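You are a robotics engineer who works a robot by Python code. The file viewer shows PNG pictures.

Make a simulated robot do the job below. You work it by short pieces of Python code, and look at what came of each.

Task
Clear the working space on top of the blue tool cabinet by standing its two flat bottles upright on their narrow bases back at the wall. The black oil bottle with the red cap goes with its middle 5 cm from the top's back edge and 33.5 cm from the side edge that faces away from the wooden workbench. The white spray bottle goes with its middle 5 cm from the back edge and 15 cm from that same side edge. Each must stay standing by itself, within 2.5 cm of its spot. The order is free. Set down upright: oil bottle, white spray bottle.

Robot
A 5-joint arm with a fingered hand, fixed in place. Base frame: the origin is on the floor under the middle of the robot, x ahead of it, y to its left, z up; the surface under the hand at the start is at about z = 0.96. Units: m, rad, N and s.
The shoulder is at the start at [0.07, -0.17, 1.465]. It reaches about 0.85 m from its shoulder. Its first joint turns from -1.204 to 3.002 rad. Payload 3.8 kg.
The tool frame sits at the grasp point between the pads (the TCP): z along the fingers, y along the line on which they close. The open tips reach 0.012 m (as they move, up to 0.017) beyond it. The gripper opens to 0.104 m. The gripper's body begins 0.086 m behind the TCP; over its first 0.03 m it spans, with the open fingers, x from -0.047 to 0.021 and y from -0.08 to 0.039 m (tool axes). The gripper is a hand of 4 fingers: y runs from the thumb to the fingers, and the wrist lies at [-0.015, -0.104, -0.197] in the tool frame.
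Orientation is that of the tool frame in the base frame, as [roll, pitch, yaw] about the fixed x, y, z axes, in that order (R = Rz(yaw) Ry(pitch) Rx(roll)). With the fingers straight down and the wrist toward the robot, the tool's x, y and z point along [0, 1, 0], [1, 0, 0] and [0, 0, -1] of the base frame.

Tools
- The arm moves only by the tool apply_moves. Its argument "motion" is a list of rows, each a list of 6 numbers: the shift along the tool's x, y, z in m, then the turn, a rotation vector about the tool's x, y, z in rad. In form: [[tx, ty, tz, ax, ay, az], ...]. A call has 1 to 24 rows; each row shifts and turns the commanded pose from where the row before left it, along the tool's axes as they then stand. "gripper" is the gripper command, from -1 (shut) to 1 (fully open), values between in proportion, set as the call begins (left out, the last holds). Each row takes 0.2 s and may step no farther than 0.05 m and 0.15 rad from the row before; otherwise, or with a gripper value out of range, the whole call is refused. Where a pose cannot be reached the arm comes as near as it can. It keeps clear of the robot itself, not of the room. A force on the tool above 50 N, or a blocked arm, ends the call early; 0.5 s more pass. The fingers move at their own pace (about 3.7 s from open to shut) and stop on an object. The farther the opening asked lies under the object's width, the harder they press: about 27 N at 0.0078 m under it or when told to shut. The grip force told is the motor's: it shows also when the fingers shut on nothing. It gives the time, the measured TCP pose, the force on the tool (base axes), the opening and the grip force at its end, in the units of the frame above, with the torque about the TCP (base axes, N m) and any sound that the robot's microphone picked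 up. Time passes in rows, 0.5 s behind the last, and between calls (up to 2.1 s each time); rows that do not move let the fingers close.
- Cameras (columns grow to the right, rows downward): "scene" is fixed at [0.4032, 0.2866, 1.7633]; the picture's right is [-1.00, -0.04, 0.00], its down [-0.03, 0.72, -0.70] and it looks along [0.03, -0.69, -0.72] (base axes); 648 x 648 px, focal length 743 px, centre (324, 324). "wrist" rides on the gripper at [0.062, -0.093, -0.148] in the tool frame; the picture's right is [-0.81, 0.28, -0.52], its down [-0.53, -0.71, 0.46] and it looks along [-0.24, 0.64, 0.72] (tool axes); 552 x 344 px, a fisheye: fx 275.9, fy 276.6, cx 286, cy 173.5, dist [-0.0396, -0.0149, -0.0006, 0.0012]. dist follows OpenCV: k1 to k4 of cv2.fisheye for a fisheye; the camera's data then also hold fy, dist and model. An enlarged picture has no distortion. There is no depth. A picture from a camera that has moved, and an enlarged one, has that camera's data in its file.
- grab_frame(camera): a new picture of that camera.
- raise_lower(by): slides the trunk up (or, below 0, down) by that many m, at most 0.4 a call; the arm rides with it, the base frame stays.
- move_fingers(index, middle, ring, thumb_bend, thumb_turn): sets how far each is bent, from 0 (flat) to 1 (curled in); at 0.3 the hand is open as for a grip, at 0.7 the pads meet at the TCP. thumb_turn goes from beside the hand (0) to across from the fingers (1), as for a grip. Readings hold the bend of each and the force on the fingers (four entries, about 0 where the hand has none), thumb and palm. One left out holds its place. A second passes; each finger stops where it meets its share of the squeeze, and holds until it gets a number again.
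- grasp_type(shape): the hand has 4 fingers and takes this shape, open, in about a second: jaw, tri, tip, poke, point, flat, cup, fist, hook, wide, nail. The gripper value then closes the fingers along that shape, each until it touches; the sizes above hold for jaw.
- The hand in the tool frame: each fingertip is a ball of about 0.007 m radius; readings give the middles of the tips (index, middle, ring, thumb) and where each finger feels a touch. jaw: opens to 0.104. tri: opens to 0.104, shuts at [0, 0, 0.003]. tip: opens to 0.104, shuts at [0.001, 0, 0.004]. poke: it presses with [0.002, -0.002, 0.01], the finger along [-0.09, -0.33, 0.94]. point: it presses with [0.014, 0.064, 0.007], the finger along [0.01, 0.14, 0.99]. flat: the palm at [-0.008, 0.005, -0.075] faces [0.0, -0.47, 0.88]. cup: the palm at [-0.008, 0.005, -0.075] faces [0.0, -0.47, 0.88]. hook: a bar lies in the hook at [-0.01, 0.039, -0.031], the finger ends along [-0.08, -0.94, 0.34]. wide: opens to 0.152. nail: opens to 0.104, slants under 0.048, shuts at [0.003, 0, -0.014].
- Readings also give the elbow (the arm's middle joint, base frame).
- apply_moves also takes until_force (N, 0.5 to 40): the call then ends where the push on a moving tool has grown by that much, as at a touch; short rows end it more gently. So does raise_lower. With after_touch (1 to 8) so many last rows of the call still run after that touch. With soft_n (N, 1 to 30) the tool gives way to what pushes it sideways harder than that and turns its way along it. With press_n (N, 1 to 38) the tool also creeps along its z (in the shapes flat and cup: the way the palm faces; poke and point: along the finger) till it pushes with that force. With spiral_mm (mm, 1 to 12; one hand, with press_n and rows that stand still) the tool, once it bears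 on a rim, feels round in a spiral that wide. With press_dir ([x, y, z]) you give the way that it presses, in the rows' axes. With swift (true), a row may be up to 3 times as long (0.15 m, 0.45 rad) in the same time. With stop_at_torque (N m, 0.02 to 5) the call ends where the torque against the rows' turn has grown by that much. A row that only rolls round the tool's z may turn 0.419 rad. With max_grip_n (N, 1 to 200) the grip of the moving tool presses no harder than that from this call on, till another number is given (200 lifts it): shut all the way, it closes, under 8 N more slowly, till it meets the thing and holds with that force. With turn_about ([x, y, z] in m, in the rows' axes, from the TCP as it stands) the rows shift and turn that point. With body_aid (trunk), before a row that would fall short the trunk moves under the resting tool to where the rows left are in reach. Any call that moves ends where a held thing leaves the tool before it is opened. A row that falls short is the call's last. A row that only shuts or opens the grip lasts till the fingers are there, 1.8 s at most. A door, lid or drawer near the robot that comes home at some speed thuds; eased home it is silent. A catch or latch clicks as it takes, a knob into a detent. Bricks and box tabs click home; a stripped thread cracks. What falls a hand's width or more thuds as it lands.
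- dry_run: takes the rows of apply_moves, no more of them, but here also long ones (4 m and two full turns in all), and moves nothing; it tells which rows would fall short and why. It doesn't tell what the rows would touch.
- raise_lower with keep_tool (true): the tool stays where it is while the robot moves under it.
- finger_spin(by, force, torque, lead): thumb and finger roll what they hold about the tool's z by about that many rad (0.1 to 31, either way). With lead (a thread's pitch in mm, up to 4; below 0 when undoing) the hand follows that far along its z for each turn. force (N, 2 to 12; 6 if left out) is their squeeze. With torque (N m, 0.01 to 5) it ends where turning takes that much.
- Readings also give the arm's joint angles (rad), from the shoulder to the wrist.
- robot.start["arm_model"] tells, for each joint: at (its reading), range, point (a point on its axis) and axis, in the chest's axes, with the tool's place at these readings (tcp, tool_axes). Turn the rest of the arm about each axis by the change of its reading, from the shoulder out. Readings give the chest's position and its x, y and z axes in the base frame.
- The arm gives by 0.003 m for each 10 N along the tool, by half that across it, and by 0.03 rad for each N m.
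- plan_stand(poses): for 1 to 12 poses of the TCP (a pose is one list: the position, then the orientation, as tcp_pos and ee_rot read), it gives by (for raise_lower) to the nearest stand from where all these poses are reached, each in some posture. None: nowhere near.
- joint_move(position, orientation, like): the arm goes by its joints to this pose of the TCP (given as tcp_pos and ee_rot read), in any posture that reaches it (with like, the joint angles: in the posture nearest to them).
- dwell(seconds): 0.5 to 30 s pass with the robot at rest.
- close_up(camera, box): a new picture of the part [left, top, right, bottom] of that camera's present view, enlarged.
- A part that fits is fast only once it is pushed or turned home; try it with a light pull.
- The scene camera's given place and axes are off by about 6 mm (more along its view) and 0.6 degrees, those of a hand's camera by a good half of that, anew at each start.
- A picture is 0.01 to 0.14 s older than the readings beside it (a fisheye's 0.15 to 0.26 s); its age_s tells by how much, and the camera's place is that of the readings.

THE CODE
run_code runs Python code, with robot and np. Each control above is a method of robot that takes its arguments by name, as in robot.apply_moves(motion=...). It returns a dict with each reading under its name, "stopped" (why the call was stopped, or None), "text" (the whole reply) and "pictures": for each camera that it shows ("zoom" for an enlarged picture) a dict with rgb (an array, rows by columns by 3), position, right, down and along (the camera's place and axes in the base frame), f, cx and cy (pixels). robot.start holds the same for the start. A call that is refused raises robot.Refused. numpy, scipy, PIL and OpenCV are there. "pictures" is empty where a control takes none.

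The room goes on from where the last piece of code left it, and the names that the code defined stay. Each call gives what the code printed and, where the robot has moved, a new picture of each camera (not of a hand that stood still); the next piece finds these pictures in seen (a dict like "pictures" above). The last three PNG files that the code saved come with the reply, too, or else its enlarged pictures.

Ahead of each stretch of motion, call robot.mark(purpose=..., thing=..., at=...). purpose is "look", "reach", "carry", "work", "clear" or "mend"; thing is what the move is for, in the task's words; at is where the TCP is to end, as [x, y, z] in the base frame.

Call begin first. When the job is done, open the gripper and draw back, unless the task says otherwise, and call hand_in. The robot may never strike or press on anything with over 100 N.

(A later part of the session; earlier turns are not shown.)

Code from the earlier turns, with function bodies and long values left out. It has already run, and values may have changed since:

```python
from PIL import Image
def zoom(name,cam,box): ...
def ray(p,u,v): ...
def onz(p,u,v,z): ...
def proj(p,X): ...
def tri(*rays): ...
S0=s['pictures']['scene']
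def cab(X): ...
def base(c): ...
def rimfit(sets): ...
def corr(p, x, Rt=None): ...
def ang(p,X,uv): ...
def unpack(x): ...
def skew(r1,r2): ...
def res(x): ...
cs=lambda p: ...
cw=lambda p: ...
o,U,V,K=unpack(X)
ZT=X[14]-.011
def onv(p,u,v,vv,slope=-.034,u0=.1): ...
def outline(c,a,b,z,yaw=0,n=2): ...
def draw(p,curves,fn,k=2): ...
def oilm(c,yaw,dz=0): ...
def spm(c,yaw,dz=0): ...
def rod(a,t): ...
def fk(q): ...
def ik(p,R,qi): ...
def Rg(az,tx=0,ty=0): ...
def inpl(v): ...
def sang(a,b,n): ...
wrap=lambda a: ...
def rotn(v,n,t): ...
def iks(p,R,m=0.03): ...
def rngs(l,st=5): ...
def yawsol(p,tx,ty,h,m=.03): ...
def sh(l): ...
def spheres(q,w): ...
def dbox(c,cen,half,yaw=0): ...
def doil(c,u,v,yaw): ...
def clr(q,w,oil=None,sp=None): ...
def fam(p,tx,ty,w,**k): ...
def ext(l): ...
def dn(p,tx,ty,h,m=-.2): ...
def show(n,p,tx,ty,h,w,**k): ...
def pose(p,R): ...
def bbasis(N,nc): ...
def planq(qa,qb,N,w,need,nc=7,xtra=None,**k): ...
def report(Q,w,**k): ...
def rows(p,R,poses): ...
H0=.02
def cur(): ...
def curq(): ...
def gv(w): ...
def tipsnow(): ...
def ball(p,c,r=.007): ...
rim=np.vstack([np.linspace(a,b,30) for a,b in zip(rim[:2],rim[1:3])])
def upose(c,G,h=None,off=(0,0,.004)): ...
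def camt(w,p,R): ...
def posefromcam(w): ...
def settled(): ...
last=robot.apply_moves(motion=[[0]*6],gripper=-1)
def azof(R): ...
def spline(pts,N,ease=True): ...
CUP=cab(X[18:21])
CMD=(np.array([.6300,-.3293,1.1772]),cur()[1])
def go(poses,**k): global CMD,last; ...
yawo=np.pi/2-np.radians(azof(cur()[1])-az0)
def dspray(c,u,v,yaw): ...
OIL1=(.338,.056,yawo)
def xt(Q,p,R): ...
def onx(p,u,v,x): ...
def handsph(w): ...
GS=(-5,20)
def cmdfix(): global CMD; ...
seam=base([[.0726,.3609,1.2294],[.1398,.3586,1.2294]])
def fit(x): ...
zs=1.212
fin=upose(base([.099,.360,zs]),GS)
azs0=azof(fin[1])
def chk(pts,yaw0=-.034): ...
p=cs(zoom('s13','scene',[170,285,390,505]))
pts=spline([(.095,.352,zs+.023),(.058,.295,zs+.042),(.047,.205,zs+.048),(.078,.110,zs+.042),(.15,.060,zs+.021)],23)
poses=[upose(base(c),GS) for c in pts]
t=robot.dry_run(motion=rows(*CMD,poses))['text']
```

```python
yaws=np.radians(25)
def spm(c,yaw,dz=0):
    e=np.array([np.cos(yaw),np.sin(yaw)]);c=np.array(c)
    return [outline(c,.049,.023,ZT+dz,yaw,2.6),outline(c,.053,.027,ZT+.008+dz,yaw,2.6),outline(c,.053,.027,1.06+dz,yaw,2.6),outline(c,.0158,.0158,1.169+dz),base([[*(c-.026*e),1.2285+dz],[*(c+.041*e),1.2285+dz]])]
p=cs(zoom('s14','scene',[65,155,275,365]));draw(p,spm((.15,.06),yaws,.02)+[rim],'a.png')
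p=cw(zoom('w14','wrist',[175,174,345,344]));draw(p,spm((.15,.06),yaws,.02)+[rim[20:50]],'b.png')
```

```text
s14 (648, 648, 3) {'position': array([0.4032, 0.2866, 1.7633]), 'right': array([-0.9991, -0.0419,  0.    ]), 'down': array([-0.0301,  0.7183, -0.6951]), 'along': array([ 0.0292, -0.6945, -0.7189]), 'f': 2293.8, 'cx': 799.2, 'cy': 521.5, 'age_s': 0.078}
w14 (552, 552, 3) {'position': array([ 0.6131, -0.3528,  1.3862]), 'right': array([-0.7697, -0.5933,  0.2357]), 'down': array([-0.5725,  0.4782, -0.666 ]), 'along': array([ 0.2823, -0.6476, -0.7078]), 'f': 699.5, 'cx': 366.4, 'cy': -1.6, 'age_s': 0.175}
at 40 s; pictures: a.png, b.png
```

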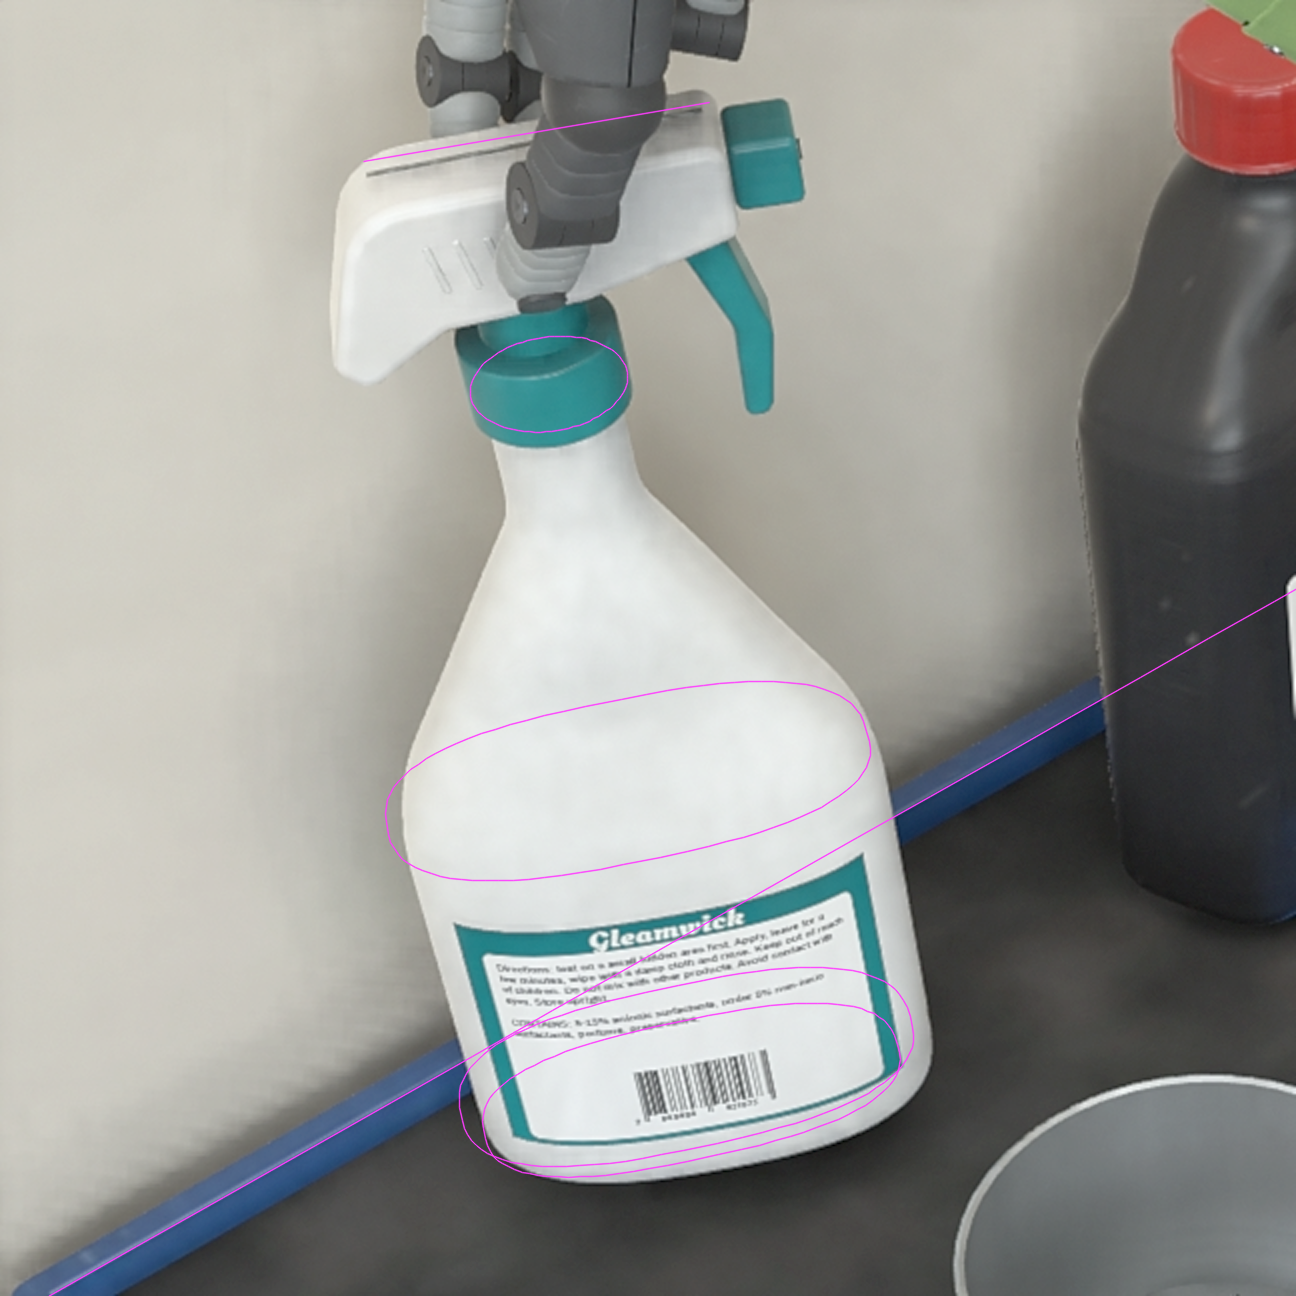

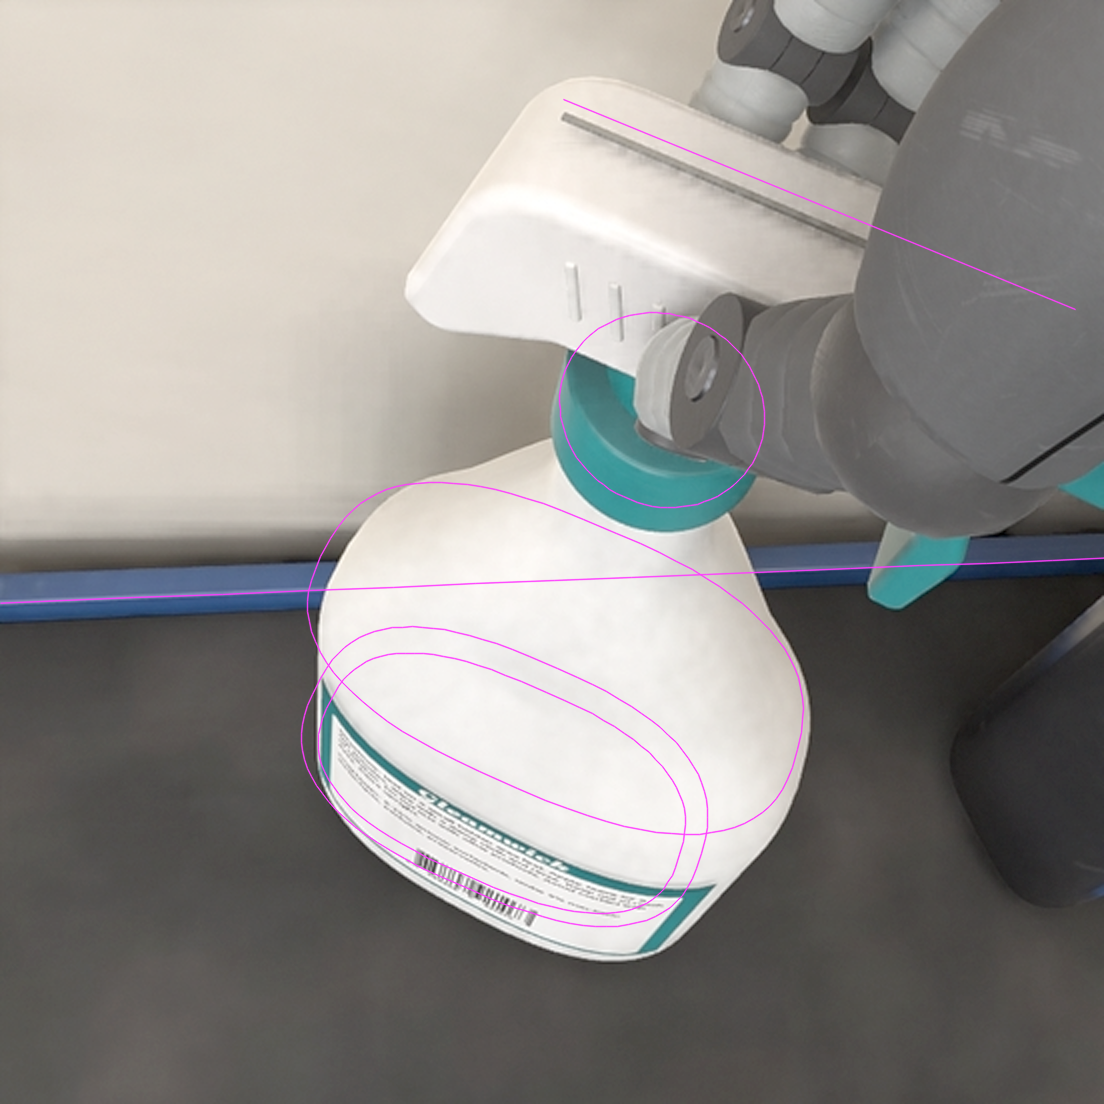

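```python
L=[(.1495,.056,.017),(.149,.053,.012),(.149,.052,.008),(.149,.052,.005),(.149,.052,.0025),(.149,.052,.0005),(.149,.052,-.001),(.149,.052,-.0025),(.149,.052,-.0035)]
poses=[upose(base([u,v,zs+dz]),GS) for u,v,dz in L]
print(clr(dn(poses[-1][0],*GS,H0)[1],.025),clr(dn(poses[-1][0],*GS,H0)[1],.044))
go(poses,until_force=8)
p=cs(zoom('s15','scene',[65,160,275,370]));draw(p,spm((.15,.055),yaws,0)+[rim],'a.png')
```

```text
{'wall': np.float64(0.015555032691310847), 'top': np.float64(0.16430216196863284)} {'wall': np.float64(0.011601375218928874), 'top': np.float64(0.16347304350703035)}
time: 42.3
tcp_pos: [0.6523, -0.4589, 1.2179]
ee_rot: [3.05, -0.344, 0.433]
wrist_force: [0.0, -0.5, -2.8]
moment: [0.03, 0.0, -0.01]
gripper_width: 0.0135
gripper_force: 27.6
shape: tri
bend: [0.64, 0.66, 1.0, 0.62, 1.0]
finger forces: [11.1, 15.7, 0.1, 0.0, 26.7, 0.1]
fingertips: [[0.0089, 0.0144, 0.004], [-0.0091, 0.013, 0.0047], [-0.0254, -0.004, -0.0655], [-0.0006, -0.019, 0.0029]]
touch: [[0.0092, 0.0091, 0.0045], [-0.0091, 0.0087, 0.0042], -, [-0.0014, -0.0142, 0.003]]
joint angles: [0.661, 0.531, 0.0, 1.407, 0.0, -1.433, 1.08]
elbow: [0.2732, -0.3412, 1.2692]
joints allow a turn about the tool's z of: [0.0, 0.0]
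trunk travel left (down, up): [-0.937, 0.003]
chest position: [0.0009, 0.0001, 1.4837]
chest axes: [[1.0, 0.0, -0.0003], [0.0, 1.0, 0.0006], [0.0003, -0.0006, 1.0]]
stopped in row 9: the force on the tool changed by as much as was asked; the commanded pose now lies on the row's line, as far along as the tool got
cab [0.1508 0.0524 1.2179] err [-0.0002 -0.0007  0.0057] [-0.0005  0.0038 -0.001 ]
s15 (648, 648, 3) {'position': array([0.4032, 0.2866, 1.7633]), 'right': array([-0.9991, -0.0419,  0.    ]), 'down': array([-0.0301,  0.7183, -0.6951]), 'along': array([ 0.0292, -0.6945, -0.7189]), 'f': 2293.8, 'cx': 799.2, 'cy': 506.1, 'age_s': 0.094}
at 42 s; pictures: scene, wrist, a.png
```

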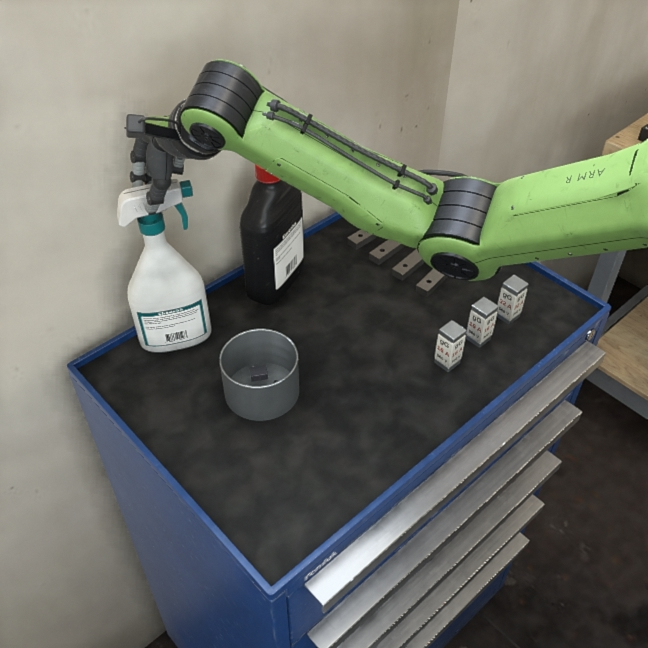

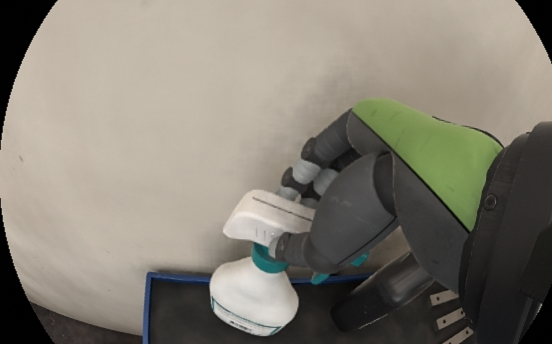

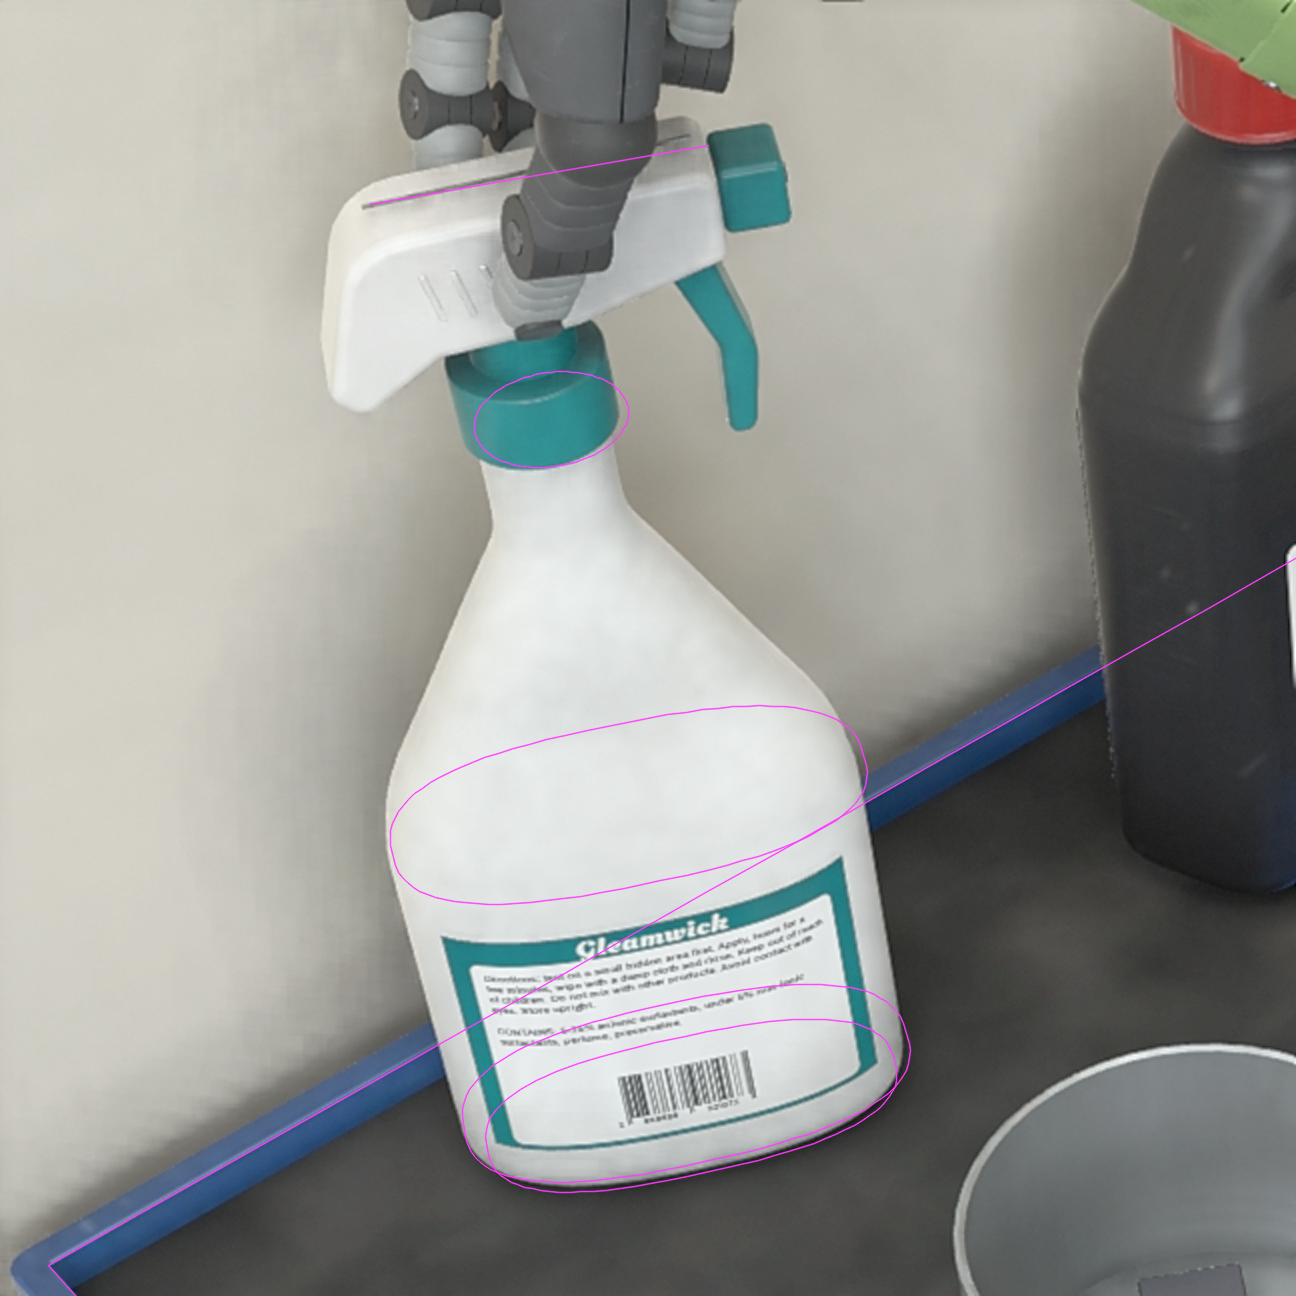

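```python
CMD=(CMD[0],poses[-1][1]);CMD=(CMD[0]+cmdfix(),CMD[1]);print(cab(CMD[0]))
out=[upose(base([u,v,zs+dz]),GS) for u,v,dz in[(.149,.0525,.010),(.149,.053,.024),(.150,.056,.040),(.153,.066,.056),(.158,.084,.070),(.164,.106,.080),(.169,.126,.086),(.172,.138,.088)]]
for p,R in out:q=dn(p,*GS,H0)[1];print(q.round(2),{a:round(float(b),3) for a,b in clr(q,.046,oil=OIL1,sp=(.149,.054,yaws)).items()})
robot.mark(purpose='clear',thing='white spray bottle',at=list(map(float,out[-1][0])))
go([CMD],gripper=gv(.046))
p=cs(zoom('s16','scene',[65,160,275,370]));draw(p,spm((.149,.054),yaws,0)+[rim],'a.png')
p=cw(zoom('w16','wrist',[175,164,355,344]));draw(p,[],'b.png')
```

```text
cmd offset [ 0.      0.0003 -0.0011] settled [-0.0002  0.0014 -0.0011]
[0.1505 0.0526 1.2168]
[ 0.67  0.53  1.42 -1.45  1.08  0.02] {'wall': 0.012, 'top': 0.177, 'oil': 0.127, 'sp': 0.009}
[ 0.69  0.54  1.43 -1.49  1.07  0.02] {'wall': 0.013, 'top': 0.184, 'oil': 0.135, 'sp': 0.009}
[ 0.71  0.54  1.46 -1.53  1.07  0.02] {'wall': 0.016, 'top': 0.189, 'oil': 0.144, 'sp': 0.02}
[ 0.72  0.55  1.52 -1.6   1.07  0.02] {'wall': 0.026, 'top': 0.19, 'oil': 0.153, 'sp': 0.032}
[ 0.7   0.56  1.62 -1.69  1.09  0.02] {'wall': 0.045, 'top': 0.188, 'oil': 0.157, 'sp': 0.045}
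[ 0.67  0.57  1.73 -1.79  1.12  0.02] {'wall': 0.068, 'top': 0.184, 'oil': 0.162, 'sp': 0.055}
[ 0.65  0.57  1.82 -1.86  1.14  0.02] {'wall': 0.088, 'top': 0.18, 'oil': 0.167, 'sp': 0.062}
[ 0.63  0.58  1.87 -1.9   1.16  0.02] {'wall': 0.101, 'top': 0.177, 'oil': 0.169, 'sp': 0.067}
time: 45.4
tcp_pos: [0.6521, -0.4588, 1.2183]
ee_rot: [3.048, -0.343, 0.436]
wrist_force: [-1.3, 0.3, -0.5]
mean force: [-0.04, -0.15, -1.07]
moment: [-0.03, 0.0, -0.01]
gripper_width: 0.0469
gripper_force: 0.0
shape: tri
bend: [0.52, 0.52, 0.95, 0.51, 1.0]
finger forces: [0.0, 0.1, 0.0, 0.0, 0.1, 0.0]
fingertips: [[0.0096, 0.0299, 0.0041], [-0.0082, 0.0297, 0.0034], [-0.0253, -0.0065, -0.055], [0.0005, -0.0309, 0.0031]]
joint angles: [0.661, 0.531, 0.0, 1.408, 0.0, -1.431, 1.079]
elbow: [0.2724, -0.343, 1.2721]
joints allow a turn about the tool's z of: [0.0, 0.0]
trunk travel left (down, up): [-0.936, 0.004]
chest position: [0.0007, 0.0005, 1.4837]
chest axes: [[1.0, 0.0, -0.0001], [0.0, 1.0, 0.0002], [0.0001, -0.0002, 1.0]]
cab [0.1508 0.0526 1.2183] err [-0.0002 -0.0002  0.0015] [-0.0026  0.0039  0.0013]
s16 (648, 648, 3) {'position': array([0.4032, 0.2866, 1.7633]), 'right': array([-0.9991, -0.0419,  0.    ]), 'down': array([-0.0301,  0.7183, -0.6951]), 'along': array([ 0.0292, -0.6945, -0.7189]), 'f': 2293.8, 'cx': 799.2, 'cy': 506.1, 'age_s': 0.038}
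w16 (552, 552, 3) {'position': array([ 0.6186, -0.3574,  1.3659]), 'right': array([-0.7628, -0.6023,  0.2353]), 'down': array([-0.5765,  0.4685, -0.6695]), 'along': array([ 0.293 , -0.6463, -0.7046]), 'f': 666.8, 'cx': 346.6, 'cy': 24.2, 'age_s': 0.168}
at 45 s; pictures: scene, wrist, a.png, b.png
```

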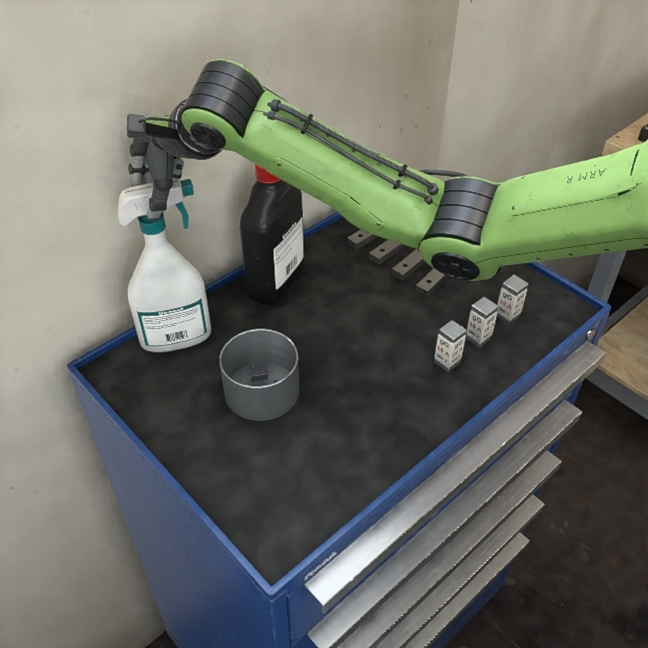

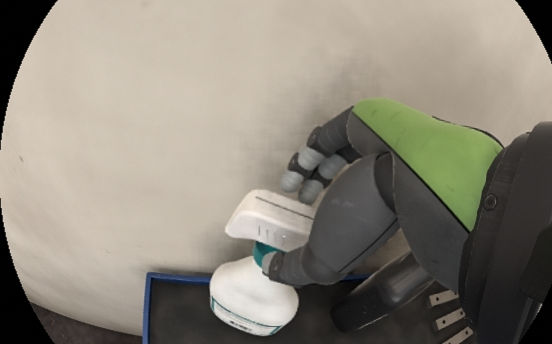

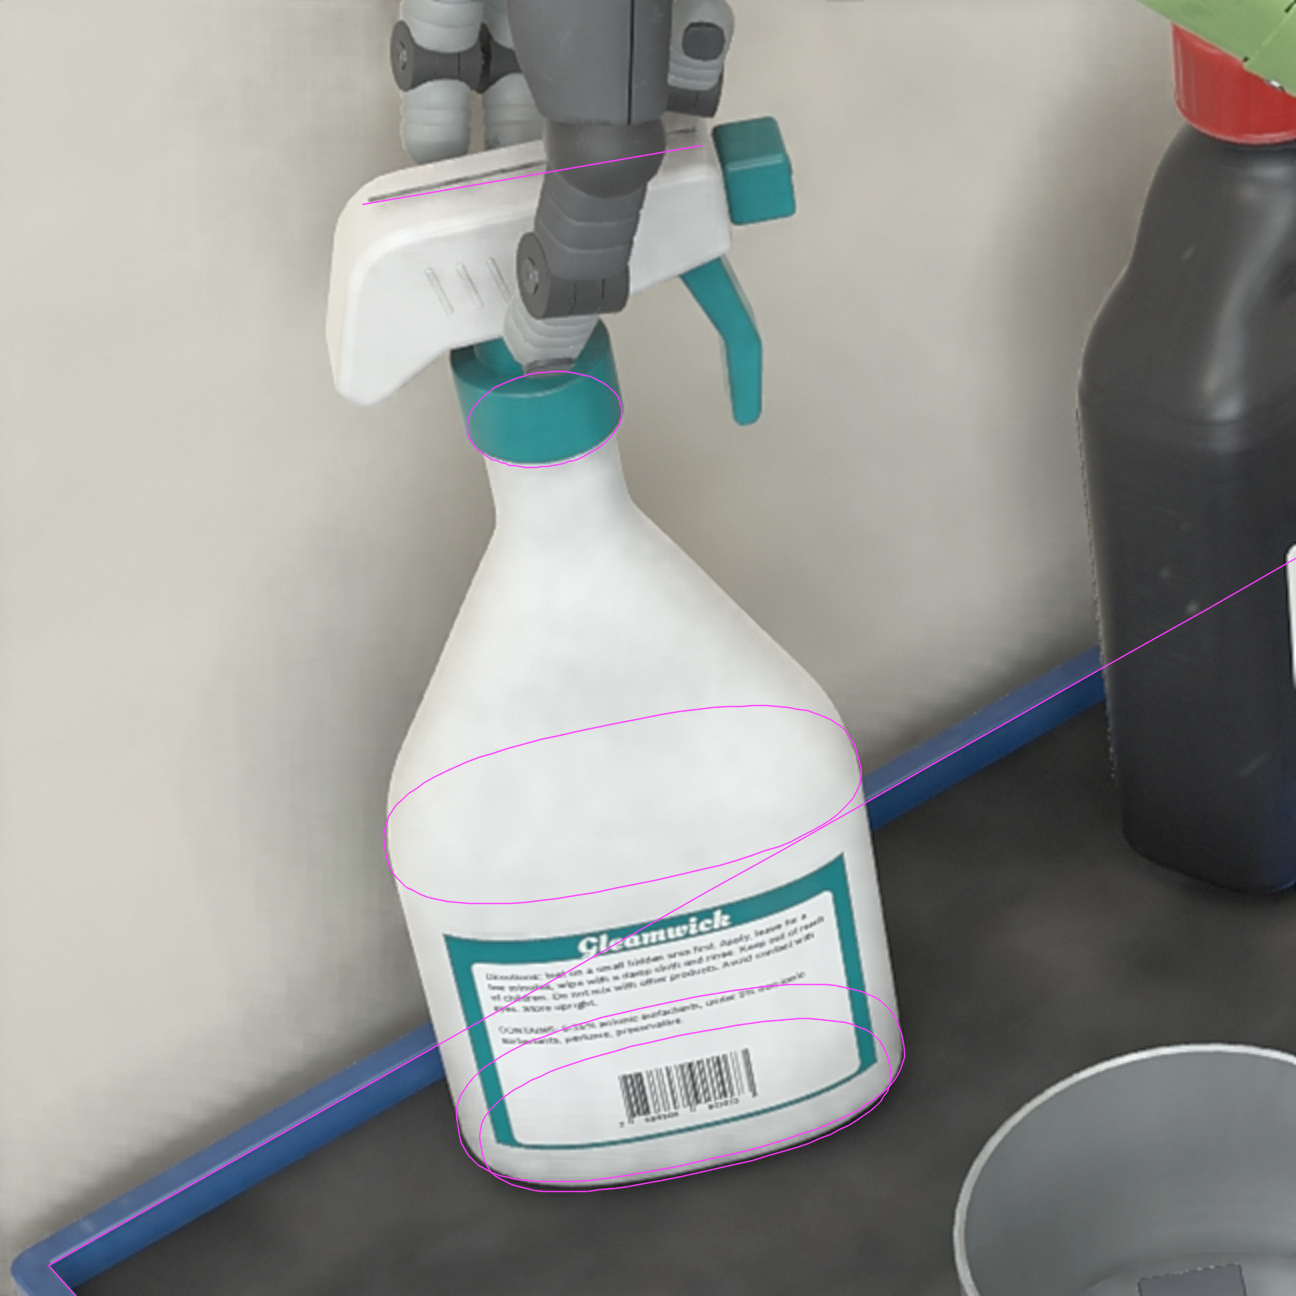

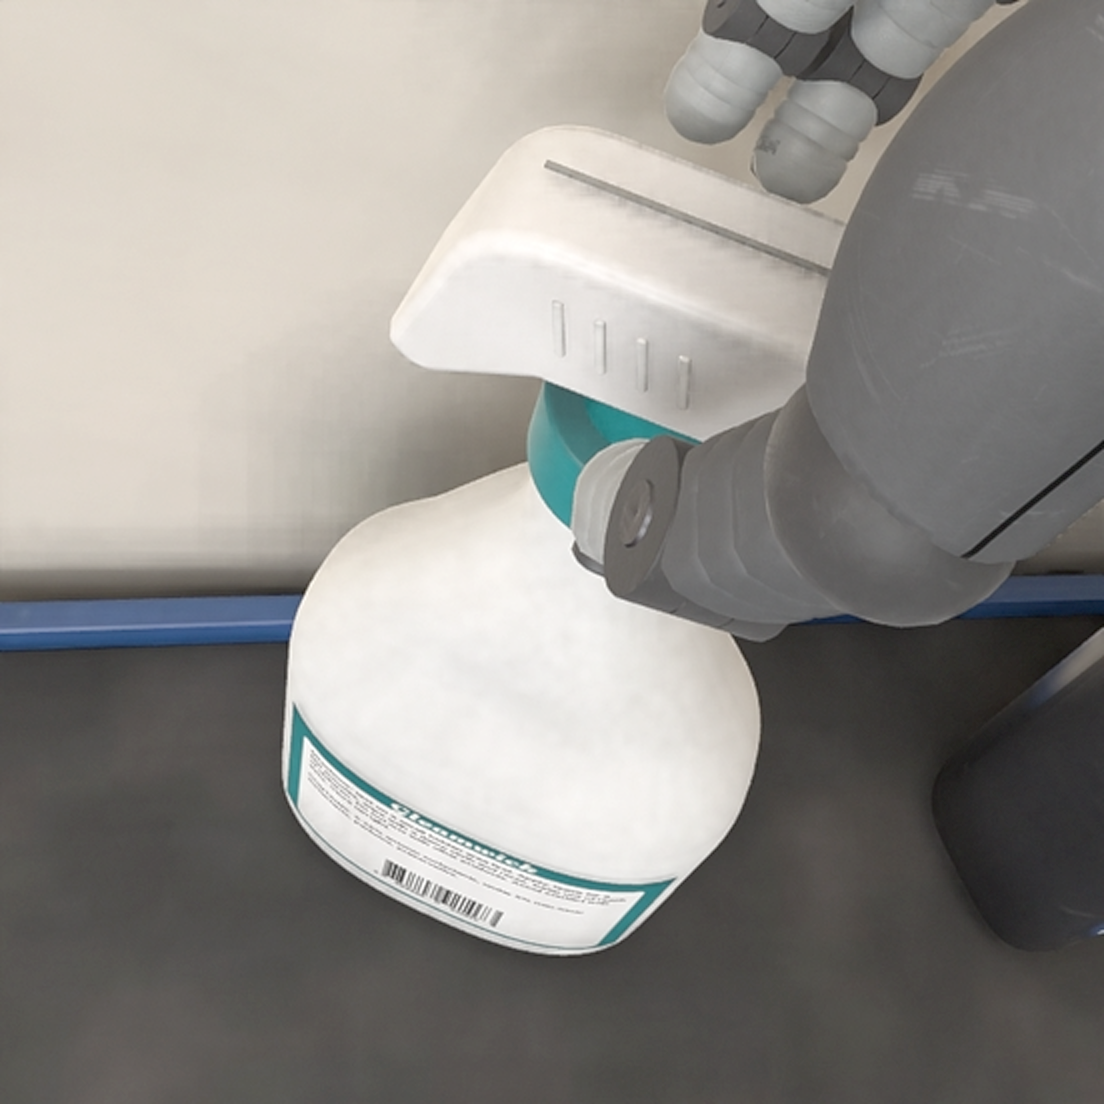

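```python
print(robot.dry_run(motion=rows(*CMD,out))['text'])
go(out[:4])
if last['stopped'] is None:go(out[4:],gripper=1)
```

```text
every row is in reach
fingertips at the last pose, as now bent (base frame): [[0.594, -0.439, 1.305], [0.579, -0.444, 1.3], [0.532, -0.416, 1.346], [0.567, -0.384, 1.298]]
time: 46.7
tcp_pos: [0.6384, -0.4519, 1.2714]
ee_rot: [3.047, -0.347, 0.405]
wrist_force: [-1.1, 0.2, 0.2]
moment: [0.0, 0.04, 0.03]
gripper_width: 0.0469
gripper_force: 0.1
shape: tri
bend: [0.52, 0.52, 0.95, 0.51, 1.0]
finger forces: [0.0, 0.0, 0.0, 0.1, 0.0, 0.0]
fingertips: [[0.0096, 0.0299, 0.0041], [-0.0082, 0.0297, 0.0034], [-0.0253, -0.0065, -0.055], [0.0005, -0.0309, 0.0031]]
joint angles: [0.717, 0.55, 0.0, 1.524, 0.0, -1.607, 1.07]
elbow: [0.284, -0.3484, 1.2872]
joints allow a turn about the tool's z of: [0.0, 0.0]
trunk travel left (down, up): [-0.936, 0.004]
chest position: [0.0006, 0.0005, 1.4837]
chest axes: [[1.0, 0.0, -0.0001], [0.0, 1.0, 0.0003], [0.0001, -0.0003, 1.0]]
cab [0.1557 0.0672 1.2714] err [-0.0013 -0.0008 -0.0003] [-0.0018 -0.     -0.0009]
time: 48.0
tcp_pos: [0.5752, -0.4143, 1.303]
ee_rot: [3.046, -0.343, 0.353]
wrist_force: [-0.5, -0.3, 0.1]
moment: [0.01, -0.03, 0.0]
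gripper_width: 0.0992
gripper_force: 0.1
shape: tri
bend: [0.3, 0.3, 0.95, 0.18, 0.98]
finger forces: [0.0, 0.1, 0.0, 0.0, 0.0, 0.0]
fingertips: [[0.009, 0.0593, 0.003], [-0.008, 0.059, 0.0034], [-0.0253, -0.0065, -0.055], [0.0005, -0.0599, 0.0013]]
joint angles: [0.632, 0.579, 0.0, 1.868, 0.0, -1.901, 1.148]
elbow: [0.2615, -0.3549, 1.2714]
joints allow a turn about the tool's z of: [0.0, 0.0]
trunk travel left (down, up): [-0.936, 0.004]
chest position: [0.0006, 0.0005, 1.4837]
chest axes: [[1.0, 0.0, -0.0001], [0.0, 1.0, 0.0003], [0.0001, -0.0003, 1.0]]
cab [0.1739 0.1384 1.303 ] err [-0.0002 -0.0009 -0.0007] [-0.004   0.0035  0.0032]
at 48 s; pictures: scene, wrist
```

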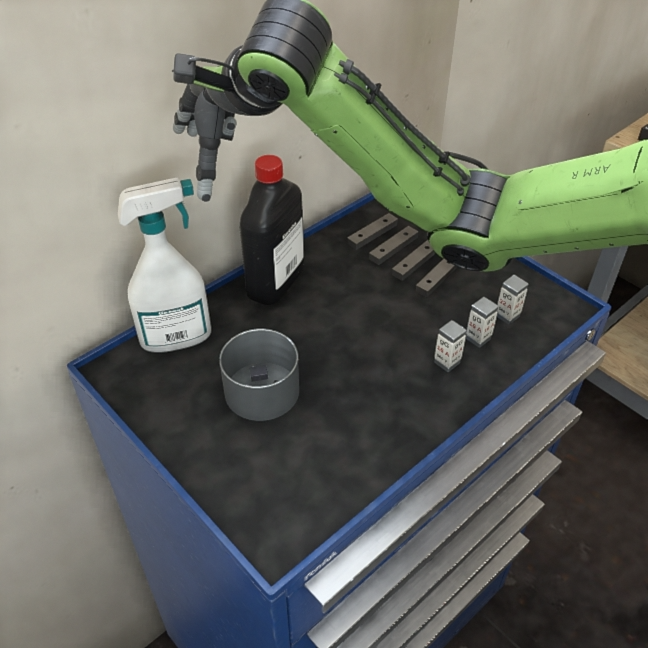

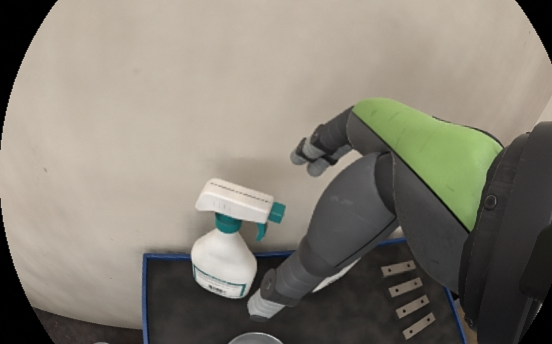

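```python
p=cs(zoom('fin','scene',[95,140,315,360]));draw(p,spm((.15,.053),np.radians(22),0)+oilm((.337,.0585),yawo,0)+[rim],'a.png')
print(proj(p,base([.337,.0585,1.186]))*2)
Image.fromarray(((seen['scene']['rgb'].astype(float)+S0['rgb'])/2).astype(np.uint8)).resize((1296,1296),Image.LANCZOS).save('b.png')
```

```text
fin (648, 648, 3) {'position': array([0.4032, 0.2866, 1.7633]), 'right': array([-0.9991, -0.0419,  0.    ]), 'down': array([-0.0301,  0.7183, -0.6951]), 'along': array([ 0.0292, -0.6945, -0.7189]), 'f': 2189.5, 'cx': 674.5, 'cy': 542.0, 'age_s': 0.094}
[[1021.6355  129.3801]]
at 48 s; pictures: a.png, b.png
```

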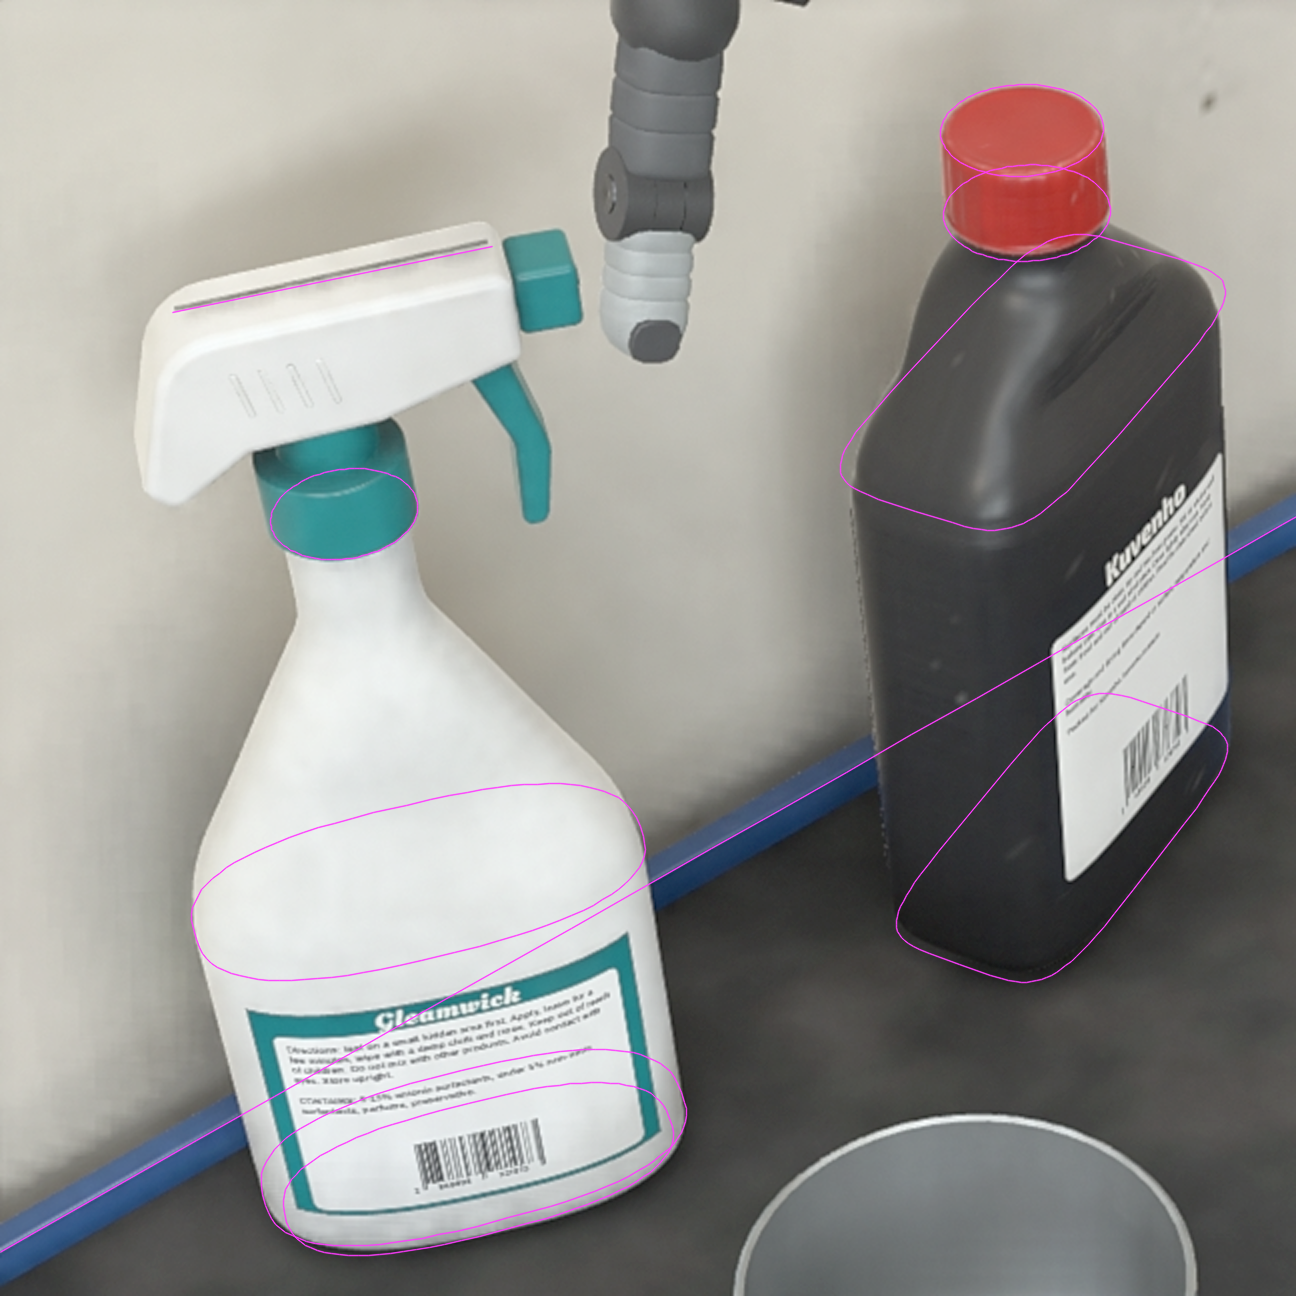

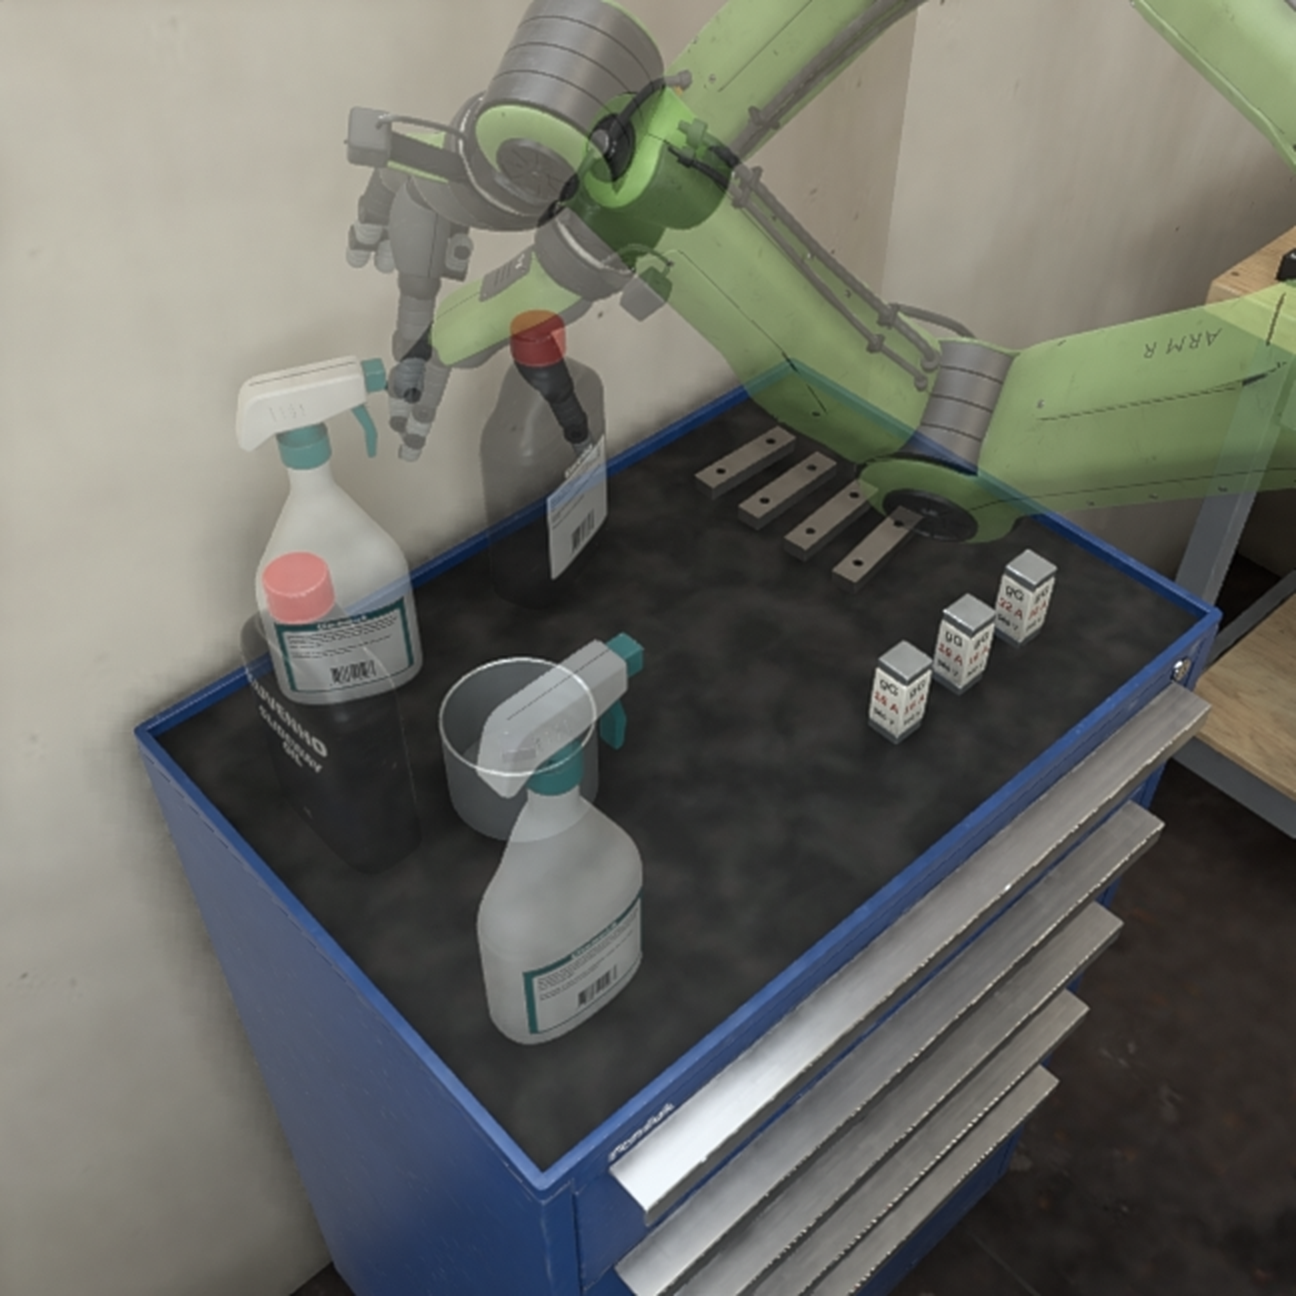

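Request:
hand_in()

```text
Handed in.
```

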